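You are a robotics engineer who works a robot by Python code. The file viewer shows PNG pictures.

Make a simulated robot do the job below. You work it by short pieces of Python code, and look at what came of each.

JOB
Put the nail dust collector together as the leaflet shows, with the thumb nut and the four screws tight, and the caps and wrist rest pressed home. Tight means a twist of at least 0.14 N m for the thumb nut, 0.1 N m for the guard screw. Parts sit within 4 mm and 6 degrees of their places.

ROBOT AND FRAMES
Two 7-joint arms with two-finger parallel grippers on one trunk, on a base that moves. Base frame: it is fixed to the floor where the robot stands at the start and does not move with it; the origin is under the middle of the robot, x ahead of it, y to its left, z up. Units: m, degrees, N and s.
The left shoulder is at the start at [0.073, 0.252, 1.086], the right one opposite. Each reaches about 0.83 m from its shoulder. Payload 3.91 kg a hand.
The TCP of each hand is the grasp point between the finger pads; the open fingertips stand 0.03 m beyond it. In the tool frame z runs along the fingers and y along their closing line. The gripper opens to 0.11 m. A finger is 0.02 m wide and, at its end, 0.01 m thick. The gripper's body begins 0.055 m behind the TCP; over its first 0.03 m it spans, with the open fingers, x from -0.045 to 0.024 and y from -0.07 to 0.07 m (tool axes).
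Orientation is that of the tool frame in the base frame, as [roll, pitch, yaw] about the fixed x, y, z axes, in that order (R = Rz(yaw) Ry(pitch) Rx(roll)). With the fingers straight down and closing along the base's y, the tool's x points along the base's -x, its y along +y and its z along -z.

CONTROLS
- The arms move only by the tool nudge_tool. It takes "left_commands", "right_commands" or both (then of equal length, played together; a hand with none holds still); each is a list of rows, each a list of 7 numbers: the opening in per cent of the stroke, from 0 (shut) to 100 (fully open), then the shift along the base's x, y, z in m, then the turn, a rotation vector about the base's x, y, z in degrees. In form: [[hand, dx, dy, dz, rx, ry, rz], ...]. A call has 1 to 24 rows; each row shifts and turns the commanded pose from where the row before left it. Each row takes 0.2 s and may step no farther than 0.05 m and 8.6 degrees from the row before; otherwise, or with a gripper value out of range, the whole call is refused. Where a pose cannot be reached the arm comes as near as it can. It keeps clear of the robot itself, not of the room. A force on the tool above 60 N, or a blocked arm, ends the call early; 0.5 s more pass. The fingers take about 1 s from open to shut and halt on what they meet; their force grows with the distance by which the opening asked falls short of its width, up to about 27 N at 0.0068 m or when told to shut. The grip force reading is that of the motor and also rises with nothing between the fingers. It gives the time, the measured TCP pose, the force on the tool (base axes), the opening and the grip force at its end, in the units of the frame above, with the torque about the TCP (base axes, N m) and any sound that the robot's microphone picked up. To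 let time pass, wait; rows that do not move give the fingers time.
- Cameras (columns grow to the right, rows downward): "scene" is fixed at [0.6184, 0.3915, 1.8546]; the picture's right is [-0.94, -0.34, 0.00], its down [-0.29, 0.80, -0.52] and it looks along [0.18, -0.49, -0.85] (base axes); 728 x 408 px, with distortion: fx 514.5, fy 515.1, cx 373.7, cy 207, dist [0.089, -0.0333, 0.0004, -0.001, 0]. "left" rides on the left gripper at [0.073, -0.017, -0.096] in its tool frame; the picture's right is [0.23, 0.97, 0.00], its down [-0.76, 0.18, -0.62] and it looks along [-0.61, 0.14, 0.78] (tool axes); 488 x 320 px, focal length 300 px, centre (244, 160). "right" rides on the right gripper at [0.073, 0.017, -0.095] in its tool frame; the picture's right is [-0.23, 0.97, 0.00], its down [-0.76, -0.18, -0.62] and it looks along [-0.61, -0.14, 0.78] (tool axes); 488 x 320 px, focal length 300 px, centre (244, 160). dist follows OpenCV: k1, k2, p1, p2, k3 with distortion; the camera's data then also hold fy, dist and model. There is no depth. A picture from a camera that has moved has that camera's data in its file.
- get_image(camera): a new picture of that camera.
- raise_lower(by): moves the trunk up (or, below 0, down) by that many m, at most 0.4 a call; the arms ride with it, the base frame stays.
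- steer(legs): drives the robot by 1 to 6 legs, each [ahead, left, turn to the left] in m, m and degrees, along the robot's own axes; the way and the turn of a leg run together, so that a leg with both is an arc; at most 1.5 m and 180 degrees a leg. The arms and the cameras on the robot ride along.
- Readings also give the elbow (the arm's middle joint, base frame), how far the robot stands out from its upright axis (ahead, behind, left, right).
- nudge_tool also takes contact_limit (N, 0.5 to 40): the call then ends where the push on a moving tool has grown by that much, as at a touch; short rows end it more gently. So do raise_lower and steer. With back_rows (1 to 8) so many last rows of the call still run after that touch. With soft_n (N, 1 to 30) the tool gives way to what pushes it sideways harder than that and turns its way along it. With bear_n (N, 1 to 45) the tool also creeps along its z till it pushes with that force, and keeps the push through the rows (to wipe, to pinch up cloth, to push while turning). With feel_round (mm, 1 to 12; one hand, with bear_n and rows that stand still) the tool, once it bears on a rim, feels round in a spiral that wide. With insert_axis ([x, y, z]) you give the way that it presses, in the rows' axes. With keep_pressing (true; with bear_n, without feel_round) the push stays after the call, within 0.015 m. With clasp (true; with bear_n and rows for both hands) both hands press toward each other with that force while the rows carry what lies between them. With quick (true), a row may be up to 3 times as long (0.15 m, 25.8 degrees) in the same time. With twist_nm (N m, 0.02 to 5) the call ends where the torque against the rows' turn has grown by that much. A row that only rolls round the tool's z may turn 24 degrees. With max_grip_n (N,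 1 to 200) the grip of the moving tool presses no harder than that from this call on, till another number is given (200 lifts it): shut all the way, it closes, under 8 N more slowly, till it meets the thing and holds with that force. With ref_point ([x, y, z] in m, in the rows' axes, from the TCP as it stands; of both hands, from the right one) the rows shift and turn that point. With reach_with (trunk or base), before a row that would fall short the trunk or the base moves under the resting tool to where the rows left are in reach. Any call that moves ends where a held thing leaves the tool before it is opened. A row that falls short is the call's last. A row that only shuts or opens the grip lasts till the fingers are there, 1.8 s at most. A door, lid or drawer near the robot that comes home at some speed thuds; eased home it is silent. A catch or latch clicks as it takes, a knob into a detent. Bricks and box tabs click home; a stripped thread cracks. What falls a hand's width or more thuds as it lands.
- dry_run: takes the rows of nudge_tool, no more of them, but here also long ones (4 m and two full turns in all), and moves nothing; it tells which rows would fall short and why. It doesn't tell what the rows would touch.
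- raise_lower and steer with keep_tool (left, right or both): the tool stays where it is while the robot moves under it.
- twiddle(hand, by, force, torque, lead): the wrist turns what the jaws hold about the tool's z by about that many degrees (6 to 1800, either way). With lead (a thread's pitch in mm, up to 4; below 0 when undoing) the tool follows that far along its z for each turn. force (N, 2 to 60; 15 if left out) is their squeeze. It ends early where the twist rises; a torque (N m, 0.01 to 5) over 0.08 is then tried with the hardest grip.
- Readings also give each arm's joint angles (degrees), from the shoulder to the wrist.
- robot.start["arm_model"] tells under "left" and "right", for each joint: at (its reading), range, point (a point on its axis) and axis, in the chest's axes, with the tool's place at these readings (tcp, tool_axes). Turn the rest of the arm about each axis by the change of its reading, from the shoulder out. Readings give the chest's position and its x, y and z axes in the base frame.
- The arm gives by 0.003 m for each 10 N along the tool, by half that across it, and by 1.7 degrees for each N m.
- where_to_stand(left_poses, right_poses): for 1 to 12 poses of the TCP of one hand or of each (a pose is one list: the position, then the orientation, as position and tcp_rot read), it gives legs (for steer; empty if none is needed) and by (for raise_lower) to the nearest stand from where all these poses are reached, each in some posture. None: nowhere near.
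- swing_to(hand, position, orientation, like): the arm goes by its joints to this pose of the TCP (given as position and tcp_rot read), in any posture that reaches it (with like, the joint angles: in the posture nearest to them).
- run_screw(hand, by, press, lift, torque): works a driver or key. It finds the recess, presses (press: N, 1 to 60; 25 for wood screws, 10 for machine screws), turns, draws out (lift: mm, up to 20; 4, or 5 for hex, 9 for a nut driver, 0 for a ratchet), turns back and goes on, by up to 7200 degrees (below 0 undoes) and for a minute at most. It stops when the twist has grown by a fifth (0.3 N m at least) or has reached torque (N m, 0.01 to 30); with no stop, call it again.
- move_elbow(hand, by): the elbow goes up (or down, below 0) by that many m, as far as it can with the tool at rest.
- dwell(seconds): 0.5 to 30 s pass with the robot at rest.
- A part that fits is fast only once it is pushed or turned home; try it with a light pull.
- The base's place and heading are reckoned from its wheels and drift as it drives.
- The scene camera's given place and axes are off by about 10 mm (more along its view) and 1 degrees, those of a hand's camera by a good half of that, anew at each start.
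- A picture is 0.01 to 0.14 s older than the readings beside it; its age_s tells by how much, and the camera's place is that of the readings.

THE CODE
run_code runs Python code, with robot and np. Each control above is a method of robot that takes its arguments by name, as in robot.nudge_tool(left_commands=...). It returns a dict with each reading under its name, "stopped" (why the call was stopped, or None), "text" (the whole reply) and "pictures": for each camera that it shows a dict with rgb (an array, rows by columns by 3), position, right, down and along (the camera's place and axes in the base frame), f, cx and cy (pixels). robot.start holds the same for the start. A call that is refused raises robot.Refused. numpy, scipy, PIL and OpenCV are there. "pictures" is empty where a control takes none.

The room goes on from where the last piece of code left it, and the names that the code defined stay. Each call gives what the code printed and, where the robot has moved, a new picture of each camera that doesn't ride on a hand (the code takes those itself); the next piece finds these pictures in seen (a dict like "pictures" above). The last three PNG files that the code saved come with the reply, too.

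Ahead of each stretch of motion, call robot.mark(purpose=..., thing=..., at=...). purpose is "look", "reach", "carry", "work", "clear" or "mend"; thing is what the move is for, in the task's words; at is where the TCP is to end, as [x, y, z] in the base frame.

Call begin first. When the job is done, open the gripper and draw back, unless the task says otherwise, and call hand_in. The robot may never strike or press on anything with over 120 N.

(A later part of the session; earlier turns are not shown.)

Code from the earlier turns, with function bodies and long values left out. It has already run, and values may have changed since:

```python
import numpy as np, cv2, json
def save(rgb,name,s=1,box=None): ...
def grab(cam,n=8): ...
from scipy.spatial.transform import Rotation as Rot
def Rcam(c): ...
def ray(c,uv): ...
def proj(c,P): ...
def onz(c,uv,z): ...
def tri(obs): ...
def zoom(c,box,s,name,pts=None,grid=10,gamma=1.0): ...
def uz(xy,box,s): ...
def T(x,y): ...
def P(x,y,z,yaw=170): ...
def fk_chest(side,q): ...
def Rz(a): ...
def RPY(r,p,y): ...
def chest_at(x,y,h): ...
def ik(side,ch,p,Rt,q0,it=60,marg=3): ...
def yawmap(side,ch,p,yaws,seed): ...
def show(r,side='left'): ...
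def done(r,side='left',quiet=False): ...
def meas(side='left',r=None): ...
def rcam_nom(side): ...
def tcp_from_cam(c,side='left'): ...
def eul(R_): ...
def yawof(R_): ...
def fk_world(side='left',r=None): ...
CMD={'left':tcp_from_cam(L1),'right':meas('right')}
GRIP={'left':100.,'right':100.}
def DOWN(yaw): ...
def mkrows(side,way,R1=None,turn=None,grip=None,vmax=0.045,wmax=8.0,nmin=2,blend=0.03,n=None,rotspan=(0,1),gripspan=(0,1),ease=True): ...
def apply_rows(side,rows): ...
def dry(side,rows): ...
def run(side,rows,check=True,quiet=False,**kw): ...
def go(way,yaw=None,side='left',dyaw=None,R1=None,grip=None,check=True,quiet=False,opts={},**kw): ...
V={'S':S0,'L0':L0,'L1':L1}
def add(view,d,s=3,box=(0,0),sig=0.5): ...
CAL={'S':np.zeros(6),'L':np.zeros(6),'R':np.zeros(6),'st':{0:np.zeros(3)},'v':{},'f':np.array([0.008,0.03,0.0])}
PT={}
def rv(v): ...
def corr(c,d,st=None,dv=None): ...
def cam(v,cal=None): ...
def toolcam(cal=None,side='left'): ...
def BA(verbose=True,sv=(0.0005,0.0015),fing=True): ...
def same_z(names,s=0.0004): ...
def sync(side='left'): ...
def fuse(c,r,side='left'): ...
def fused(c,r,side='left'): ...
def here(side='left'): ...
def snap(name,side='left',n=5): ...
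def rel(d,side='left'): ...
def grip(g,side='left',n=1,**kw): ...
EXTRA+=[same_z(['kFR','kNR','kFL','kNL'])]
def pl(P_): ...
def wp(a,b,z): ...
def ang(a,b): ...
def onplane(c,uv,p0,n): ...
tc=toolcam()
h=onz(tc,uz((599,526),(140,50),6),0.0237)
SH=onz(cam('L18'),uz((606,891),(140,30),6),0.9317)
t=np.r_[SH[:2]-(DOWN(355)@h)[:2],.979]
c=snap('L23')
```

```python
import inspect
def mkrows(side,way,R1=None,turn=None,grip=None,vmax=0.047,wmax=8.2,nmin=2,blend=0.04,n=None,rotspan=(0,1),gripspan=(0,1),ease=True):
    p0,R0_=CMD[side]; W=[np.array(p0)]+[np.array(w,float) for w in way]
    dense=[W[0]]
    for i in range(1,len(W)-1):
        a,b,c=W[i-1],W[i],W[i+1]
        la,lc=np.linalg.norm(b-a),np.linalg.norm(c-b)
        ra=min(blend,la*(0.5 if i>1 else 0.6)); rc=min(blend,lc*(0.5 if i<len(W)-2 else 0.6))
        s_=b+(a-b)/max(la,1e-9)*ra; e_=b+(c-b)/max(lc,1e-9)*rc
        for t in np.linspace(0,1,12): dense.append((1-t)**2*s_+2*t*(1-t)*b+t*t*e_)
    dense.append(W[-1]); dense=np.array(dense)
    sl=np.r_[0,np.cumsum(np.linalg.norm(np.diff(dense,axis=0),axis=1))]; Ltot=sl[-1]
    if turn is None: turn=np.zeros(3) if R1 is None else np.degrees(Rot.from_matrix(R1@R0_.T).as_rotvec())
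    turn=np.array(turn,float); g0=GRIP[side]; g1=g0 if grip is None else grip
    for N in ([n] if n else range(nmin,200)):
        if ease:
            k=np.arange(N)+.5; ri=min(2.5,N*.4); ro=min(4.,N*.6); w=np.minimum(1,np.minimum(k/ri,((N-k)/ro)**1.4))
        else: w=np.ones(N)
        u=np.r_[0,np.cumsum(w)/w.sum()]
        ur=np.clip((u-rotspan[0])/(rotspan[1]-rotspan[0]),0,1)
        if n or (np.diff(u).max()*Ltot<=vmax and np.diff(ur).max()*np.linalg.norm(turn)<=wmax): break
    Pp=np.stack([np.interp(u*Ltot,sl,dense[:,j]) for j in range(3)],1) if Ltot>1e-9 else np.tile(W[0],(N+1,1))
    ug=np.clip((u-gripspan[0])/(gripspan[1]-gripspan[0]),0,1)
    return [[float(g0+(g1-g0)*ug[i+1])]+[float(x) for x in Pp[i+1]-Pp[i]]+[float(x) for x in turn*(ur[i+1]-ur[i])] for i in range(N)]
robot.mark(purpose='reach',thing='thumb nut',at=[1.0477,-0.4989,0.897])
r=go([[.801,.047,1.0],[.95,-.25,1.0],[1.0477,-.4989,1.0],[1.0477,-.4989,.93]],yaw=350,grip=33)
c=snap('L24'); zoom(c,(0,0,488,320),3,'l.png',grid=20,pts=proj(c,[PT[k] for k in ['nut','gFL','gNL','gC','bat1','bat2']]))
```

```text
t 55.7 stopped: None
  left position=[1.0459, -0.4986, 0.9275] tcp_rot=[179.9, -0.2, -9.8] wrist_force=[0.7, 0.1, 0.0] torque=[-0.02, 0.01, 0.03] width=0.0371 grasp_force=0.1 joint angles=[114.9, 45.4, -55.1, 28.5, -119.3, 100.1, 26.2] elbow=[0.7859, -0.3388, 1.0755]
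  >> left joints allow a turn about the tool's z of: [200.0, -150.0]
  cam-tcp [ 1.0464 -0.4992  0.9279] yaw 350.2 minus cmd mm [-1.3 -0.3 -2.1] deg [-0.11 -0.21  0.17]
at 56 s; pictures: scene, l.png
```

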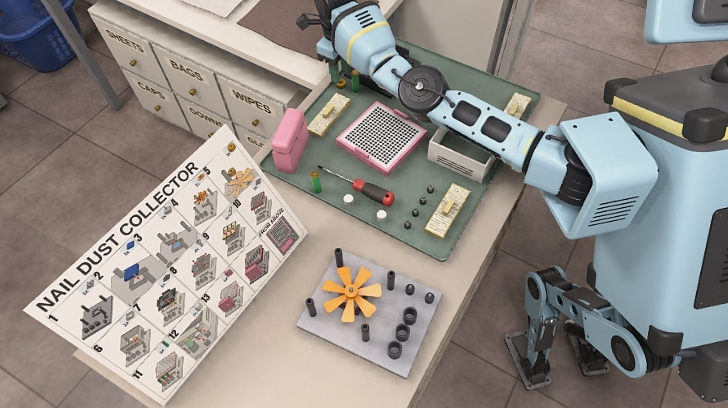

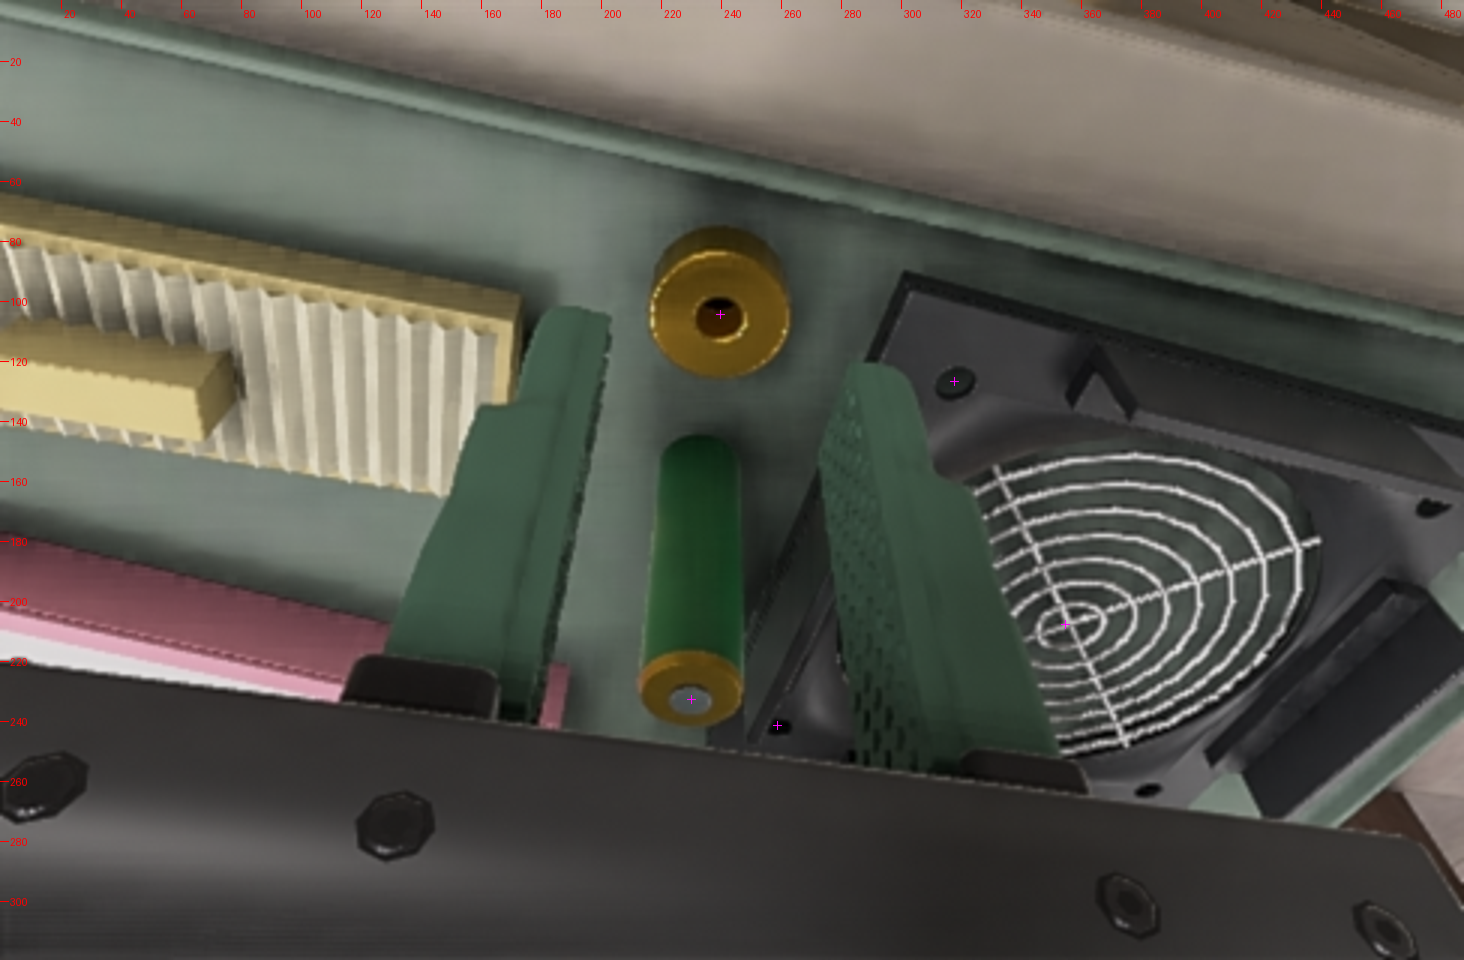

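```python
add('L24',{'nut':(720,316),'gFL':(955,382),'gNL':(779,727),'gFR':(1432,507),'gNR':(1148,790),'gC':(1069,625),'bat1':(690,699)})
r=go([1.0477,-.4989,.8975],yaw=350,vmax=.012)
r=grip(0,max_grip_n=20)
c=snap('L25'); zoom(c,(140,50,340,230),6,'l.png',grid=10,gamma=.8,pts=proj(c,[PT['nut']]))
```

```text
t 57.0 stopped: None
  left position=[1.0455, -0.4974, 0.8954] tcp_rot=[179.9, -0.2, -9.8] wrist_force=[0.8, 0.1, 0.5] torque=[0.03, 0.01, 0.0] width=0.0371 grasp_force=0.0 joint angles=[110.9, 46.0, -54.6, 29.7, -118.1, 97.2, 26.8] elbow=[0.7822, -0.3367, 1.0596]
  >> left joints allow a turn about the tool's z of: [200.0, -150.0]
  cam-tcp [ 1.0464 -0.4982  0.8955] yaw 350.2 minus cmd mm [-1.3  0.7 -2. ] deg [-0.16 -0.2   0.19]
t 58.3 stopped: None
  left position=[1.0454, -0.4976, 0.8956] tcp_rot=[179.8, -0.2, -9.8] wrist_force=[-0.1, 0.1, -0.5] torque=[0.0, -0.03, 0.03] width=0.0251 grasp_force=15.9 joint angles=[110.9, 46.0, -54.6, 29.7, -118.1, 97.2, 26.8] elbow=[0.7822, -0.3367, 1.0596]
  >> left joints allow a turn about the tool's z of: [200.0, -150.0]
  cam-tcp [ 1.0464 -0.4983  0.8957] yaw 350.2 minus cmd mm [-1.3  0.6 -1.8] deg [-0.22 -0.19  0.18]
at 58 s; pictures: scene, l.png
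```

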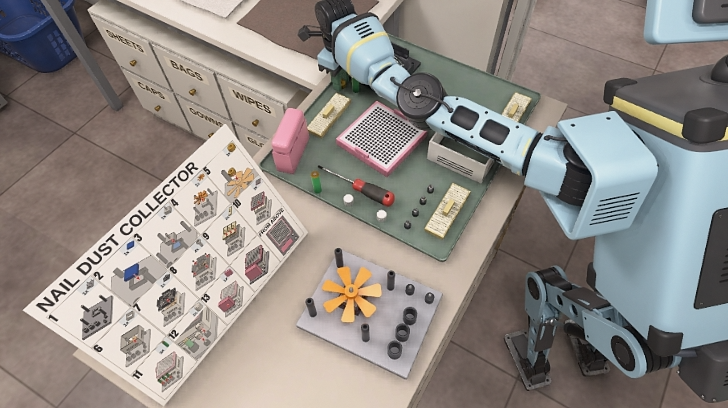

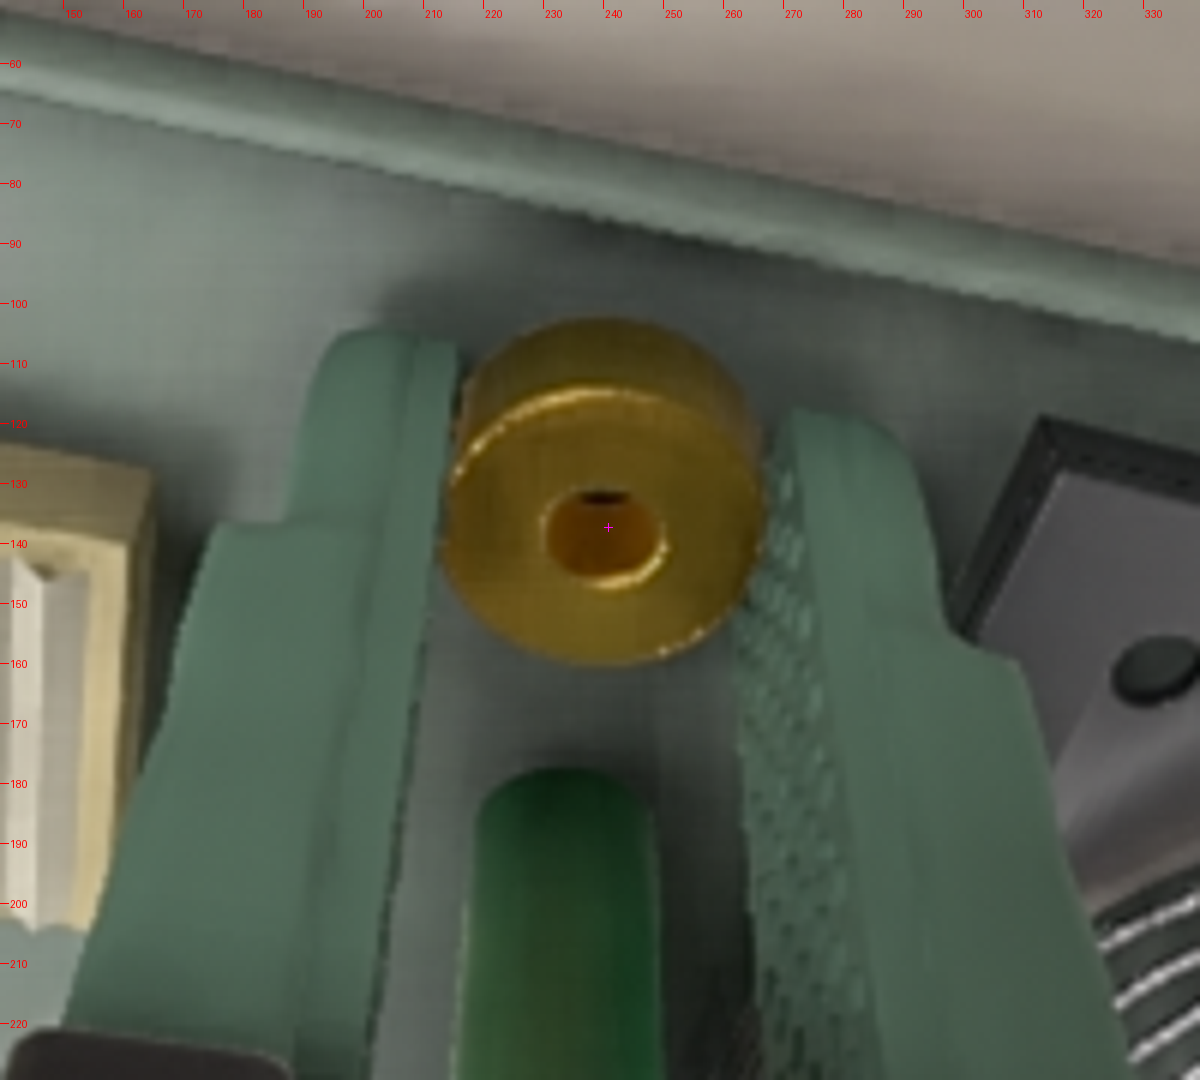

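```python
tc=toolcam()
for z in (.0205,.0215,.0225):
    q=np.array([onz(tc,uz(x,(140,50),6),z) for x in [(600,385),(605,667),(440,532),(768,515),(603,535)]]); print(z,(q[0]+q[1])/2,(q[2]+q[3])/2,q[4],np.linalg.norm(q[0]-q[1]),np.linalg.norm(q[2]-q[3]))
sp=BA()
SH=(onz(cam('L18'),uz((606,891),(140,30),6),0.9317)+onz(cam(V['L23']),uz((592,733),(140,30),6),0.9317))/2; print(SH)
print(np.mean([PT[k] for k in ['kFR','kNR','kFL','kNL']],0),PT['nut'])
```

```text
0.0205 [ 0.0007 -0.0001  0.0205] [ 0.0017 -0.0002  0.0205] [ 0.0007 -0.0001  0.0205] 0.026503772366055552 0.025433623894550696
0.0215 [0.0001 0.     0.0215] [ 0.0011 -0.0001  0.0215] [0.     0.0001 0.0215] 0.026733948162789397 0.025654505834030908
0.0225 [-0.0006  0.0002  0.0225] [0.0004 0.     0.0225] [-0.0007  0.0002  0.0225] 0.0269641239595232 0.025875387773511126
cost 63.2 n 266
S [-2.2  0.6  6.6] [ 0.17 -0.45 -0.1 ] +- [4.1 3.6 2.8] [0.17 0.21 0.13]
L [ 3.2 -5.8 -1.9] [-0.23 -0.34  0.7 ] +- [0.3 0.7 0.9] [0.08 0.07 0.07]
f [0.0093 0.0298 0.0011] st {0: array([0.0008, 0.0011, 0.0041])}
S [('padFL', [-0.3, -1.6])]
fing [-0.7 -0.  -0.3 -1.3  0.1 -0.6  0.6  0.1 -0.7 -0.3  0.5 -0.2  1.   0.   4.8  1.2 -3.1 -0.8 -2.9 -0.2  1.  -0.2  0.1  1.1 -0.2  0.7]
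[0.8003 0.0475 0.9317]
[0.7996 0.0474 0.888 ] [ 1.0476 -0.4988  0.8752]
at 58 s; pictures: none, as the robot has not moved
```

```python
robot.mark(purpose='carry',thing='thumb nut',at=[0.800,0.0475,0.962])
SH=np.array([.8001,.0474,.9317]); hN=np.array([.0006,0,0])
t=np.r_[SH[:2]-(DOWN(460)@hN)[:2],.977]
r=go([[1.0477,-.4989,1.0],[.95,-.25,1.005],[t[0],t[1],1.005],t],dyaw=110,rotspan=(.12,.9))
c=snap('L26'); zoom(c,(0,0,488,320),3,'l.png',grid=20,gamma=.8,pts=proj(c,[PT[k] for k in PT if k[0] in 'kc' or k[:2] in('so','pN','pF','pi')]+[SH]))
```

```text
t 62.8 stopped: None
  left position=[0.7999, 0.0475, 0.9774] tcp_rot=[179.7, -0.2, 100.1] wrist_force=[1.5, -0.5, 0.3] torque=[0.01, 0.0, 0.0] width=0.0251 grasp_force=16.3 joint angles=[113.7, 146.8, -77.4, 100.9, -82.7, 97.1, 112.3] elbow=[0.4947, 0.0812, 1.1203]
  >> left joints allow a turn about the tool's z of: [280.0, -60.0]
  cam-tcp [0.8005 0.0473 0.9764] yaw 100.1 minus cmd mm [ 0.3  0.5 -0.6] deg [ 0.24 -0.27  0.1 ]
at 63 s; pictures: scene, l.png
```

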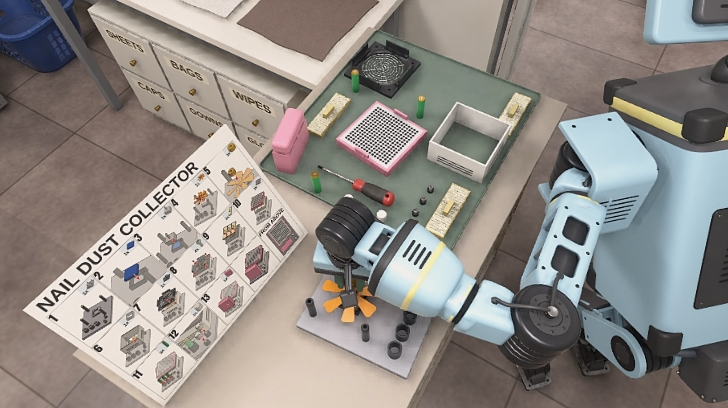

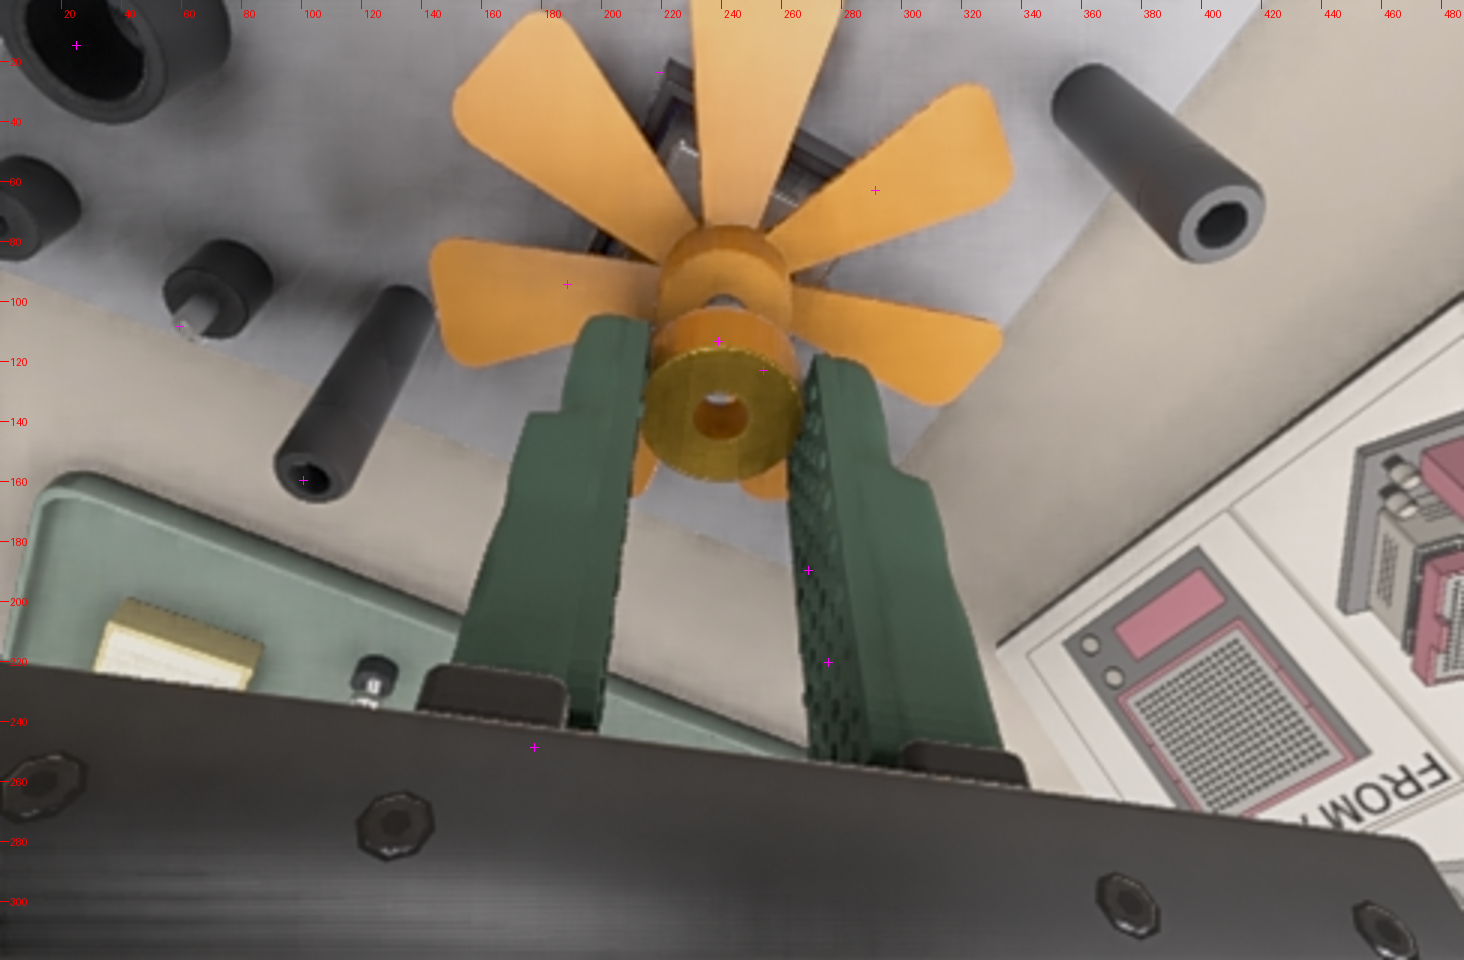

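```python
add('L26',{'pNR':(311,478),'pFL':(1222,218),'pin2':(186,328),'kNL':(661,73)})
EXTRA[3]=same_z(['pNR','pNL','pFR','pFL'])
sp=BA()
for k in ['pNR','pNL','pFR','pFL','pin1','pin2','so1','so2','so3','kFR','kNR','kFL','kNL']: print(k,PT[k],pl(PT[k]))
print(CAL['v']['L26'])
c=cam(V['L26'])
q=np.array([onz(c,uz(x,(0,0),3),.921) for x in [(659,300),(792,300),(727,249),(726,294)]]); print(q,(q[0]+q[1])/2)
zoom(c,(200,60,280,170),10,'l.png',pts=proj(c,[[SH[0]+.013*np.cos(a),SH[1]+.013*np.sin(a),.921] for a in np.arange(0,6.28,.3)]+[[SH[0]+.0045*np.cos(a),SH[1]+.0045*np.sin(a),.921] for a in np.arange(0,6.28,.6)]))
```

```text
cost 67.6 n 274
S [-2.9  1.9  7.3] [ 0.24 -0.42 -0.11] +- [4.  3.4 2.7] [0.16 0.2  0.13]
L [ 3.2 -5.8 -2. ] [-0.22 -0.35  0.72] +- [0.3 0.7 0.9] [0.08 0.07 0.06]
f [0.0093 0.0298 0.0011] st {0: array([0.0012, 0.0012, 0.0045])}
fing [-0.7  0.  -0.2 -1.2  0.1 -0.6  0.6  0.  -0.7 -0.3  0.6 -0.2  1.1  0.   4.8  1.2 -3.1 -0.9 -2.8 -0.3  1.1 -0.3  0.2  1.1 -0.2  0.7]
pNR [ 0.7379 -0.0049  0.9394] [-0.0568 -0.0576  0.9394]
pNL [0.7483 0.1094 0.9393] [-0.0564  0.0571  0.9393]
pFR [ 0.8519 -0.0152  0.9394] [ 0.0577 -0.058   0.9394]
pFL [0.8621 0.1002 0.9393] [0.0578 0.0579 0.9393]
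pin1 [ 0.6575 -0.006   0.8991] [-0.1368 -0.0657  0.8991]
pin2 [ 0.6991 -0.01    0.8995] [-0.095  -0.0661  0.8995]
so1 [0.6816 0.0435 0.9008] [-0.1171 -0.0143  0.9008]
so2 [0.6847 0.0793 0.901 ] [-0.1171  0.0216  0.901 ]
so3 [0.6881 0.1148 0.9009] [-0.1169  0.0572  0.9009]
kFR [0.8221 0.0207 0.8881] [ 0.0249 -0.0248  0.8881]
kNR [0.773 0.025 0.888] [-0.0244 -0.0248  0.888 ]
kFL [0.8263 0.0696 0.888 ] [0.0248 0.0243 0.888 ]
kNL [0.7771 0.0743 0.8879] [-0.0246  0.0246  0.8879]
[-0.0003 -0.      0.0007 -0.0003  0.0002 -0.0012]
[[0.7889 0.0457 0.921 ]
 [0.8117 0.0549 0.921 ]
 [0.7968 0.0597 0.921 ]
 [0.7999 0.0515 0.921 ]] [0.8003 0.0503 0.921 ]
at 63 s; pictures: l.png
```

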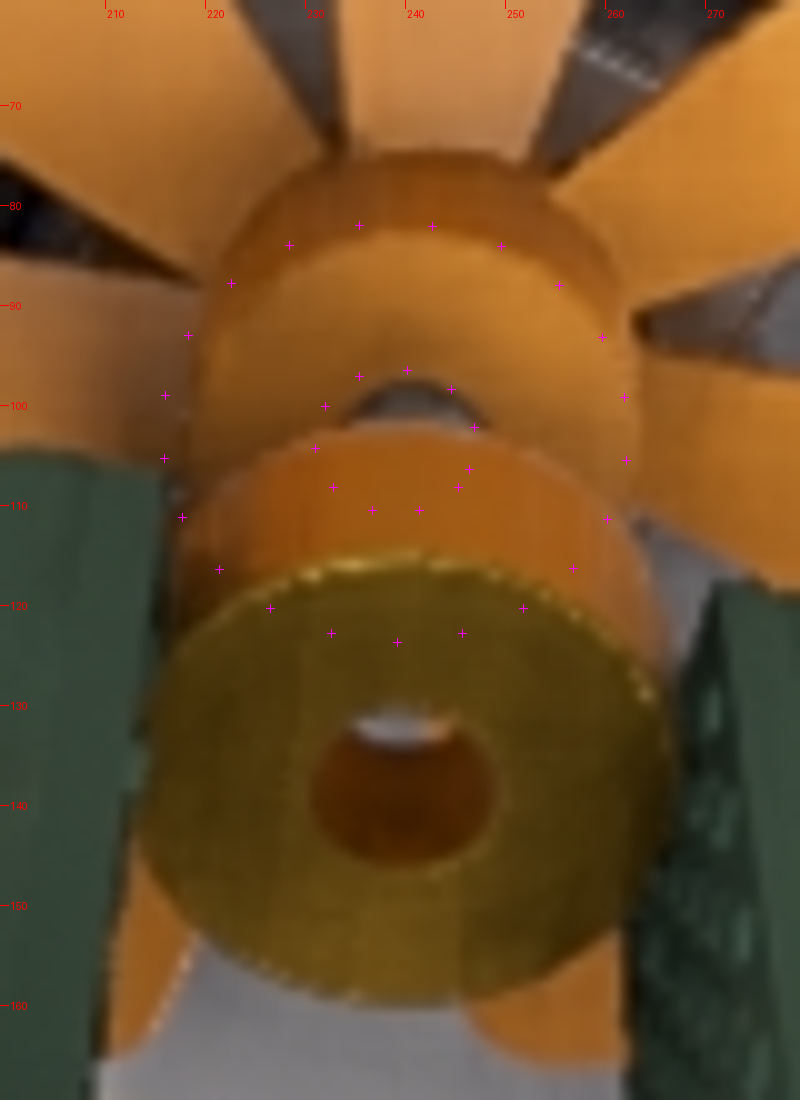

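```python
a=rel([.0005,-.0007,-.006]); b_=a.copy(); b_[2]=.951
r=go([a,b_],vmax=.003,blend=.002,opts=dict(contact_limit=3))
c=snap('L27'); zoom(c,(190,60,290,180),9,'l.png')
```

```text
t 65.2 stopped: stopped in row 9 (left hand): the force on the tool changed by as much as was asked; the commanded pose now lies on the row's line, as far along as the tool got
  left position=[0.7999, 0.0474, 0.9595] tcp_rot=[179.7, -0.2, 100.0] wrist_force=[0.0, -0.6, 0.3] torque=[0.02, -0.02, 0.01] width=0.0251 grasp_force=16.4 joint angles=[115.0, 146.9, -79.8, 101.4, -84.0, 95.6, 112.3] elbow=[0.4957, 0.0819, 1.1149]
  >> left joints allow a turn about the tool's z of: [280.0, -60.0] | stopped in row 9 (left hand): the force on the tool changed by as much as was asked; the commanded pose now lies on the row's line, as far along as the tool got
  cam-tcp [0.8007 0.0469 0.9597] yaw 100.1 minus cmd mm [0.  0.8 8.7] deg [ 0.24 -0.24  0.1 ]
at 65 s; pictures: scene, l.png
```

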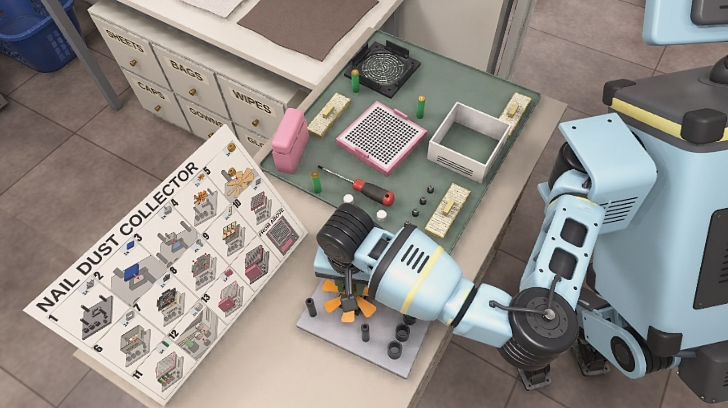

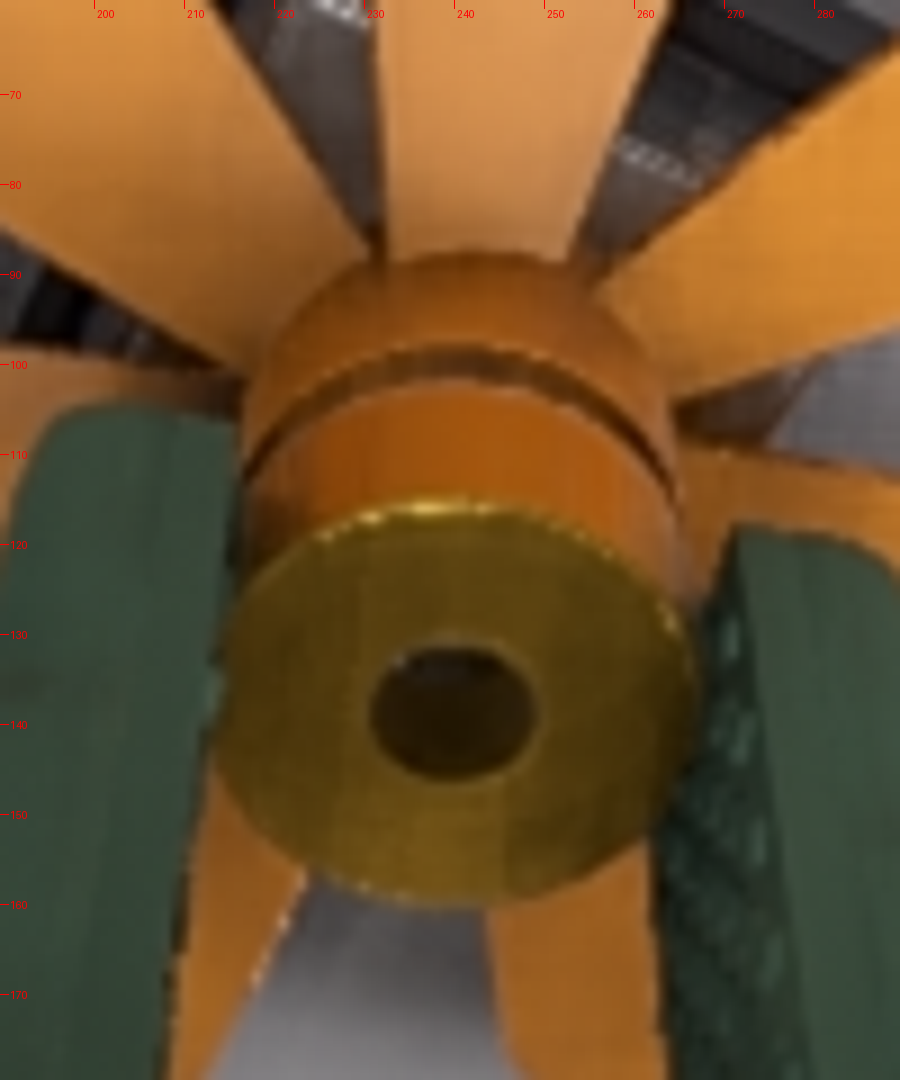

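```python
robot.mark(purpose='work',thing='thumb nut',at=[0.800,0.047,0.953])
rows=[[0,0,0,0,0,0,-a] for a in [10,20]+[23]*9+[15,8]]
r=run('left',rows,bear_n=3,twist_nm=0.12)
c=snap('L28'); zoom(c,(170,50,310,190),7,'l.png')
```

```text
t 68.8 stopped: None
  left position=[0.7992, 0.0477, 0.9582] tcp_rot=[179.8, -0.1, -160.0] wrist_force=[1.0, -0.1, 3.0] torque=[0.02, 0.01, 0.02] width=0.0251 grasp_force=15.9 joint angles=[114.0, 146.7, -80.2, 101.1, -83.2, 94.9, -148.0] elbow=[0.4965, 0.0808, 1.1185]
  >> left joints allow a turn about the tool's z of: [20.0, -320.0]
  cam-tcp [0.8    0.0472 0.9584] yaw 200.0 minus cmd mm [-0.7  0.3 -1.4] deg [-0.06 -0.13 -0.14]
at 69 s; pictures: scene, l.png
```

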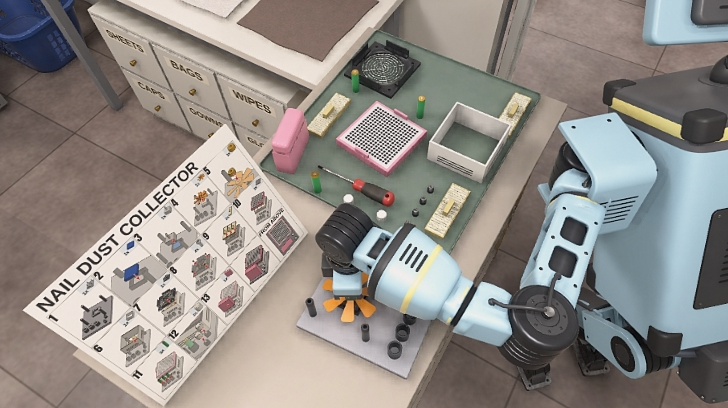

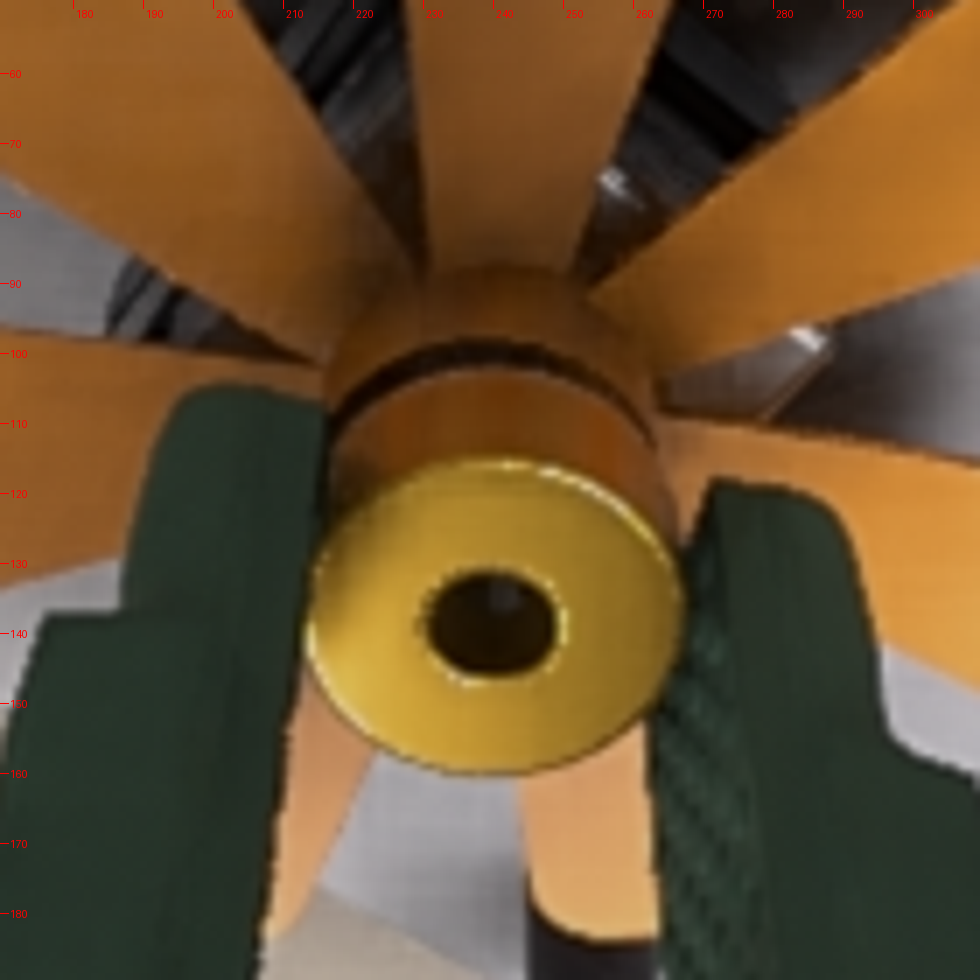

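```python
r=done(robot.twiddle(hand='left',by=1800,force=15,torque=0.2,lead=1.25))
CMD['left']=here(); GRIP['left']=r['left_width']/.11*100; print(CMD['left'][0],yawof(CMD['left'][1]))
c=snap('L29'); zoom(c,(170,50,310,190),7,'l.png',gamma=.7)
```

```text
t 130.6 stopped: None
  left position=[0.7988, 0.0486, 0.9573] tcp_rot=[179.8, -0.1, -177.4] wrist_force=[-0.5, -0.7, -0.2] torque=[0.0, -0.01, -0.01] width=0.0394 grasp_force=0.1 joint angles=[116.1, 146.6, -80.6, 101.2, -84.9, 96.2, -165.1] elbow=[0.4951, 0.0837, 1.1123]
  >> fingers rolled: 516.0 | strokes: 9
[0.799  0.0484 0.9569] 182.6825402493239
at 131 s; pictures: scene, l.png
```

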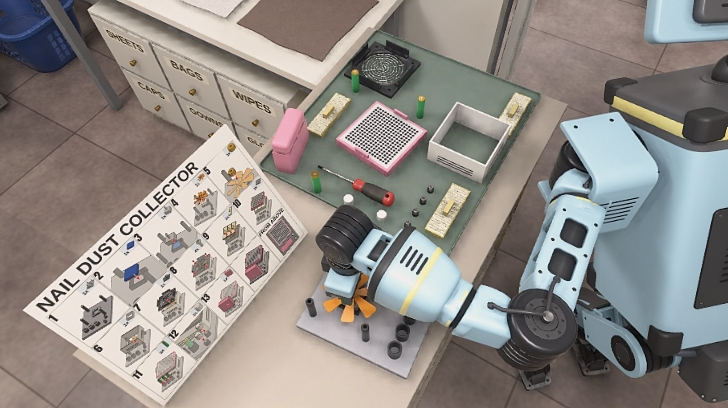

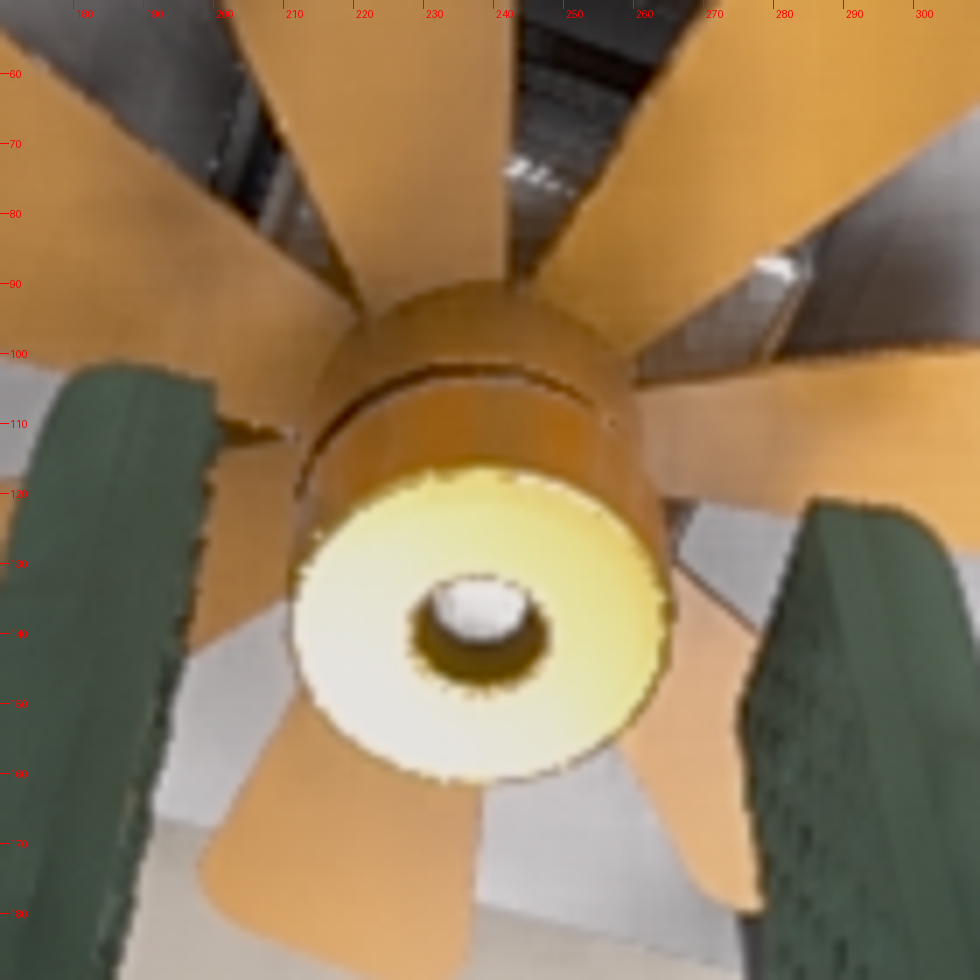

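```python
tc=toolcam()
q=np.array([onz(tc,uz(x,(170,50),7),.0208) for x in [(480,465),(483,785),(289,625),(674,612),(481,632)]]); off=(q[0]+q[1])/2; print(off,(q[2]+q[3])/2,q[4])
d=CMD['left'][1]@np.r_[off[:2],0]; print(d)
def roll(total,g,shift=(0,0,0),step=23.5):
    n=int(np.ceil(abs(total)/step))+1; w=np.ones(n); w[0]=w[-1]=.5; w=w/w.sum()
    return [[float(g),0,0,0,0,0,float(total*x)] for x in w]
rows=[[GRIP['left'],float(d[0]),float(d[1]),0,0,0,0]]+roll(300,GRIP['left'])+[[0,0,0,0,0,0,0]]
r=run('left',rows,max_grip_n=8)
r=run('left',roll(-300,0,step=18),bear_n=2,twist_nm=0.07)
c=snap('L30'); zoom(c,(170,50,310,190),7,'l.png',gamma=.7)
```

```text
[-0.0005 -0.0006  0.0208] [ 0.0007 -0.0009  0.0208] [-0.0003 -0.0007  0.0208]
[ 0.0005 -0.0006 -0.    ]
t 135.2 stopped: None
  left position=[0.7996, 0.0475, 0.9568] tcp_rot=[179.6, -0.1, 122.8] wrist_force=[-0.1, 0.0, -0.2] torque=[0.0, 0.0, -0.02] width=0.0255 grasp_force=7.4 joint angles=[115.1, 146.8, -80.3, 101.7, -84.3, 95.2, 135.4] elbow=[0.4956, 0.0814, 1.1159]
  >> left joints allow a turn about the tool's z of: [300.0, -30.0]
  cam-tcp [0.8002 0.0473 0.9569] yaw 122.9 minus cmd mm [ 0.7 -0.4 -0. ] deg [ 0.12 -0.25  0.19]
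t 139.4 stopped: None
  left position=[0.7987, 0.0468, 0.9552] tcp_rot=[179.8, -0.1, -177.3] wrist_force=[-0.2, 0.4, 0.3] torque=[0.03, 0.0, 0.05] width=0.0243 grasp_force=4.5 joint angles=[113.7, 147.0, -80.9, 101.5, -83.3, 94.0, -165.1] elbow=[0.493, 0.0837, 1.1237]
  >> left joints allow a turn about the tool's z of: [0.0, -330.0]
  cam-tcp [0.7992 0.0474 0.9552] yaw 182.7 minus cmd mm [-0.3 -0.4 -1.7] deg [ 0.13 -0.07  0.06]
at 139 s; pictures: scene, l.png
```

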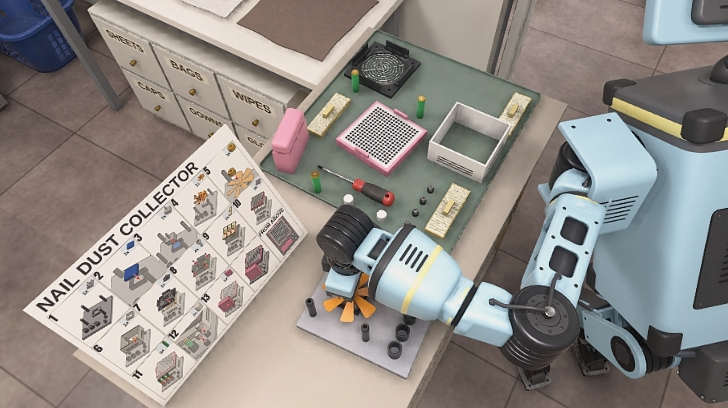

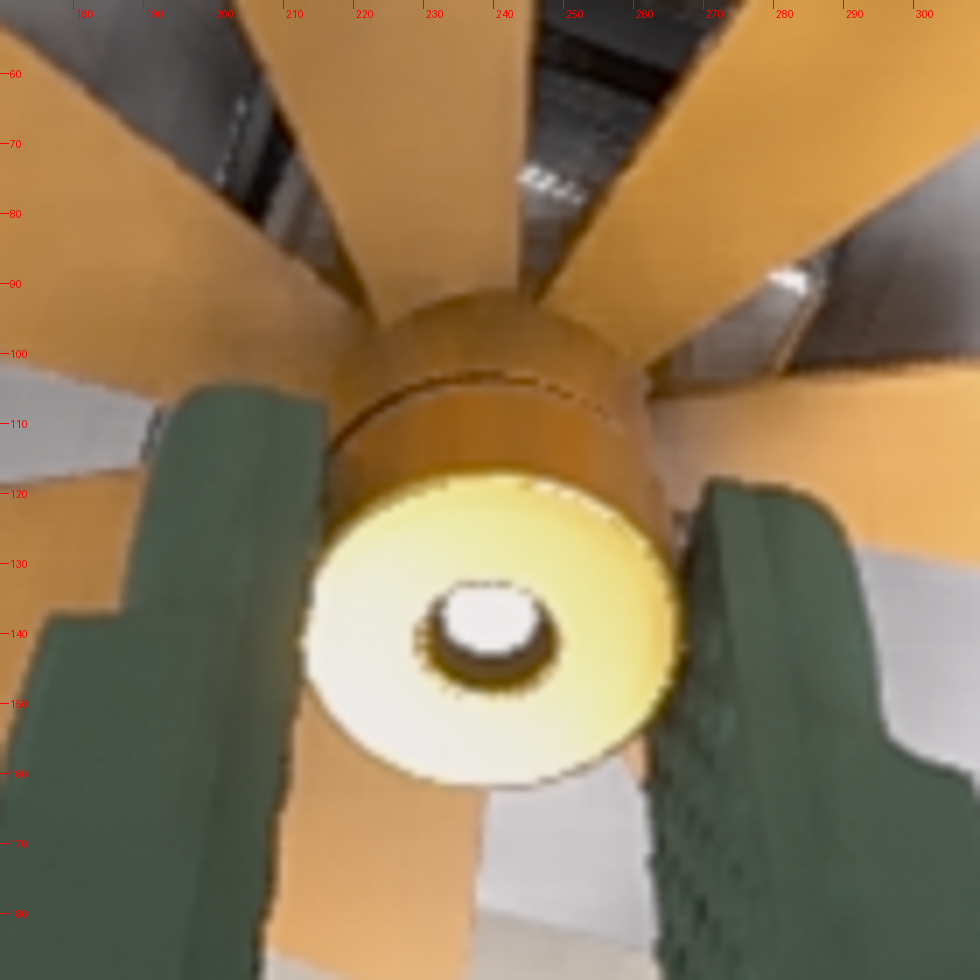

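```python
r=done(robot.twiddle(hand='left',by=500,force=15,torque=0.2,lead=1.25))
CMD['left']=here(); GRIP['left']=r['left_width']/.11*100; print(CMD['left'][0],yawof(CMD['left'][1]))
c=snap('L31'); zoom(c,(170,50,310,190),7,'l.png',gamma=.7)
```

```text
t 198.2 stopped: None
  left position=[0.7989, 0.0467, 0.9548] tcp_rot=[179.6, 0.6, 175.2] wrist_force=[0.1, 0.7, -0.2] torque=[0.01, 0.01, 0.02] width=0.0376 grasp_force=0.0 joint angles=[126.8, 145.4, -77.7, 101.8, -91.9, 105.7, -172.3] elbow=[0.5035, 0.0831, 1.0614]
  >> fingers rolled: 378.0 | strokes: 9
[0.7993 0.047  0.9545] 175.21409606990872
at 198 s; pictures: scene, l.png
```

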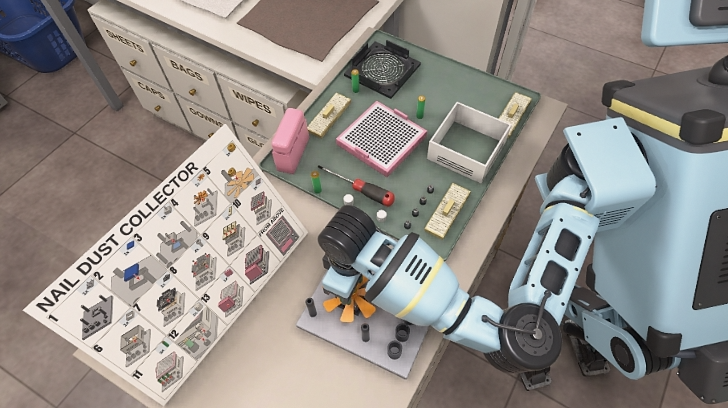

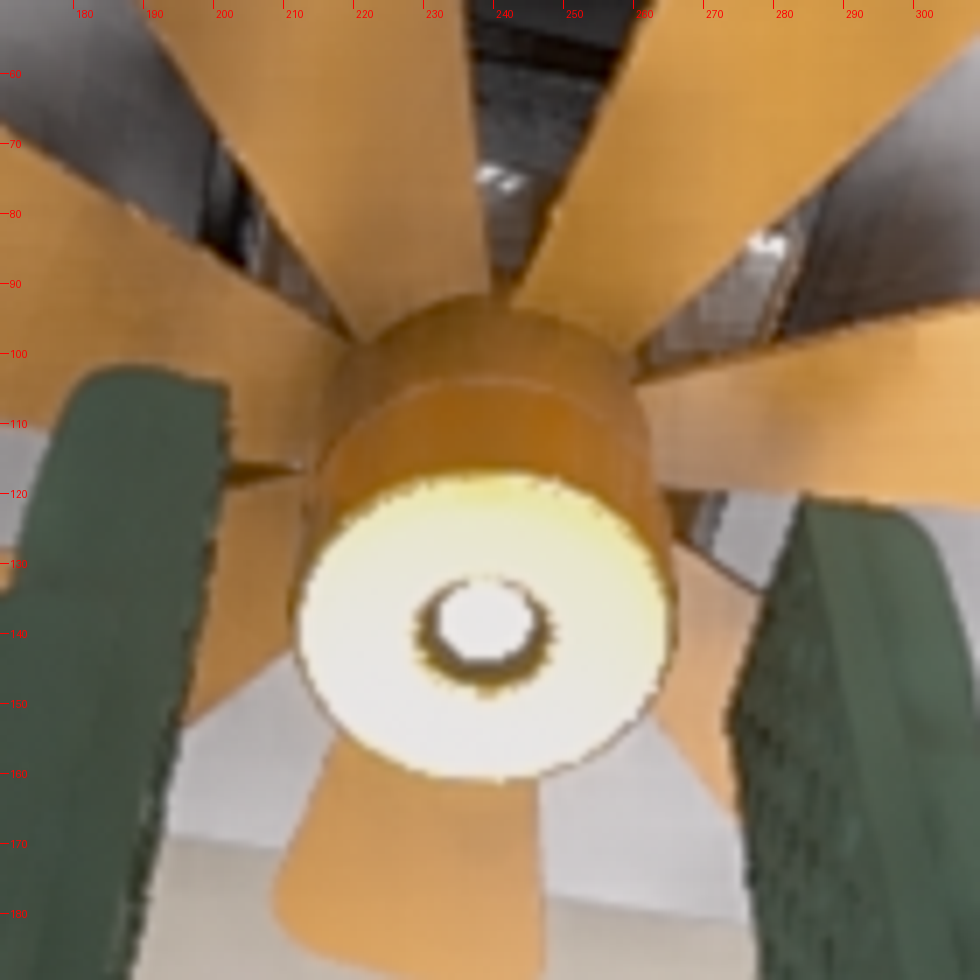

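```python
CMD['left']=(CMD['left'][0],CMD['left'][1])
fix=np.degrees(Rot.from_matrix(DOWN(yawof(CMD['left'][1]))@CMD['left'][1].T).as_rotvec()); print(fix)
rows=[[GRIP['left'],0.0003,0,-0.0005,float(fix[0]),float(fix[1]),0]]+roll(250,GRIP['left'])+[[0,0,0,0,0,0,0]]
r=run('left',rows,max_grip_n=14)
r=run('left',[[0,0,0,0,0,0,-8.]]*24,twist_nm=0.14)
c=snap('L32'); zoom(c,(170,50,310,190),7,'l.png',gamma=.7)
```

```text
[-0.2939  0.5517 -0.0016]
t 202.1 stopped: None
  left position=[0.7986, 0.048, 0.9547] tcp_rot=[-179.9, 0.0, 64.7] wrist_force=[1.2, -1.2, 0.2] torque=[-0.01, 0.0, 0.0] width=0.0251 grasp_force=12.3 joint angles=[116.6, 146.7, -80.4, 101.4, -85.0, 96.3, 76.9] elbow=[0.4948, 0.0812, 1.1052]
  >> left joints allow a turn about the tool's z of: [250.0, -90.0]
  cam-tcp [0.7997 0.0468 0.9542] yaw 64.7 minus cmd mm [ 0.1 -0.2  0.1] deg [ 0.05  0.01 -0.52]
t 204.2 stopped: stopped in row 7 (left hand): the torque grew by the amount asked; the commanded pose is now the measured one
  left position=[0.799, 0.048, 0.9546] tcp_rot=[180.0, -0.1, 26.1] wrist_force=[-0.1, -0.2, -0.5] torque=[-0.01, 0.03, -0.01] width=0.0243 grasp_force=12.7 joint angles=[118.1, 146.5, -80.2, 101.4, -86.1, 97.5, 38.5] elbow=[0.4968, 0.0837, 1.1024]
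  >> left joints allow a turn about the tool's z of: [210.0, -130.0] | stopped in row 7 (left hand): the torque grew by the amount asked; the commanded pose is now the measured one
  cam-tcp [0.7999 0.0475 0.9536] yaw 26.2 minus cmd mm [ 0.3  0.6 -0.4] deg [ -0.09  -0.05 152.97]
at 204 s; pictures: scene, l.png
```

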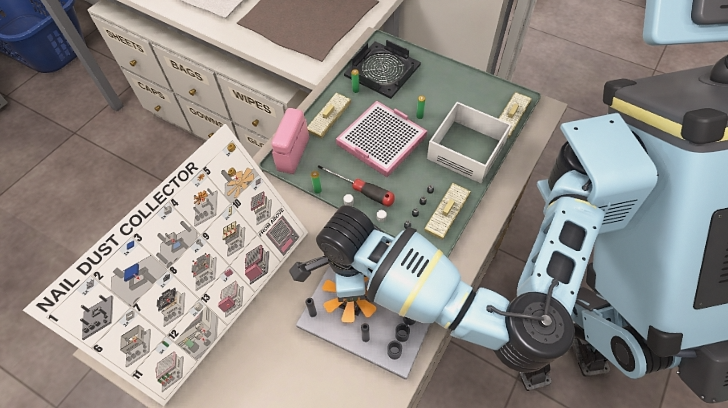

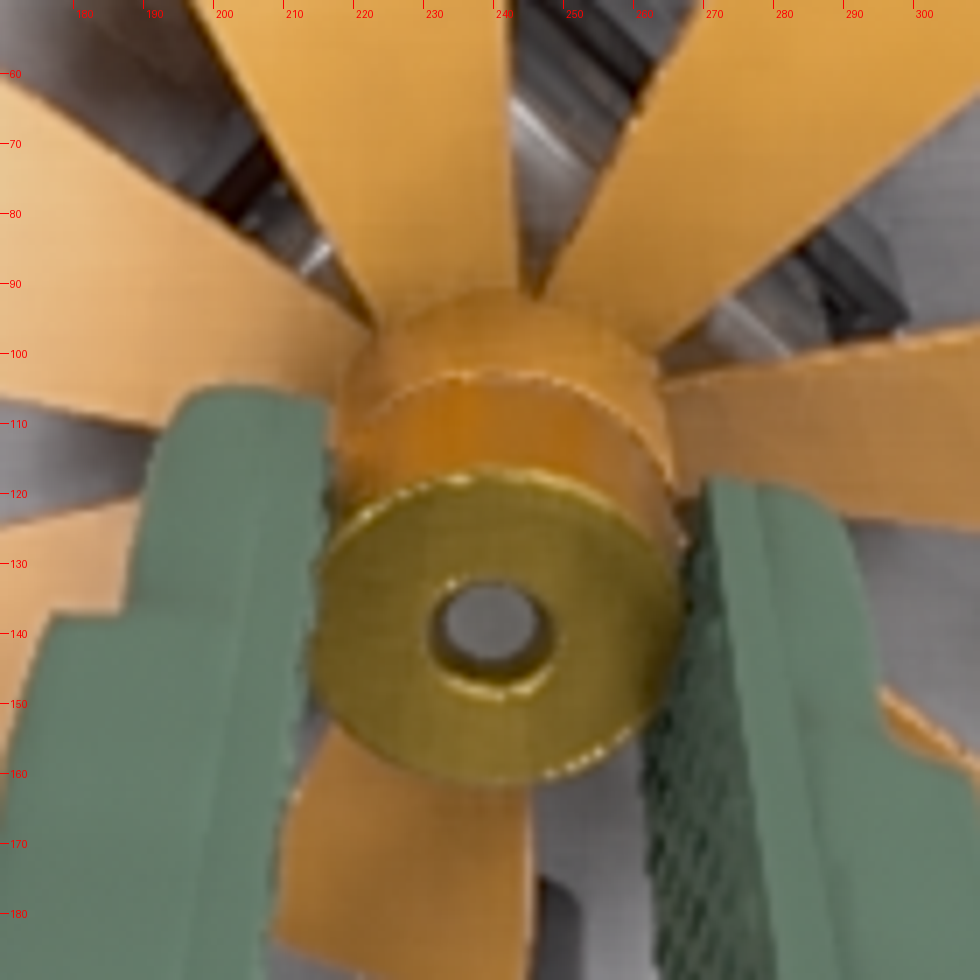

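```python
r=run('left',[[0,0,0,0,0,0,0]]*2+[[0,0,0,0,0,0,-2.]]*22,twist_nm=0.2,max_grip_n=24)
V['S3']=grab('scene',6)
d=np.abs(V['S3']['rgb']-V['S2']['rgb']).sum(2); save(np.clip(d*2,0,255),'d.png',5,(280,235,460,390))
```

```text
t 205.7 stopped: stopped in row 6 (left hand): the torque grew by the amount asked; the commanded pose is now the measured one
  left position=[0.8003, 0.0487, 0.9537] tcp_rot=[-180.0, -0.1, 22.3] wrist_force=[0.6, 0.1, -0.6] torque=[0.0, 0.03, -0.01] width=0.024 grasp_force=21.2 joint angles=[117.8, 146.5, -80.3, 101.4, -85.8, 97.2, 34.6] elbow=[0.4963, 0.0805, 1.104]
  >> left joints allow a turn about the tool's z of: [200.0, -130.0] | stopped in row 6 (left hand): the torque grew by the amount asked; the commanded pose is now the measured one
  cam-tcp [0.8004 0.0474 0.9537] yaw 22.3 minus cmd mm [ 0.5 -0.2  0. ] deg [-0.01 -0.04 40.13]
at 206 s; pictures: scene, d.png
```

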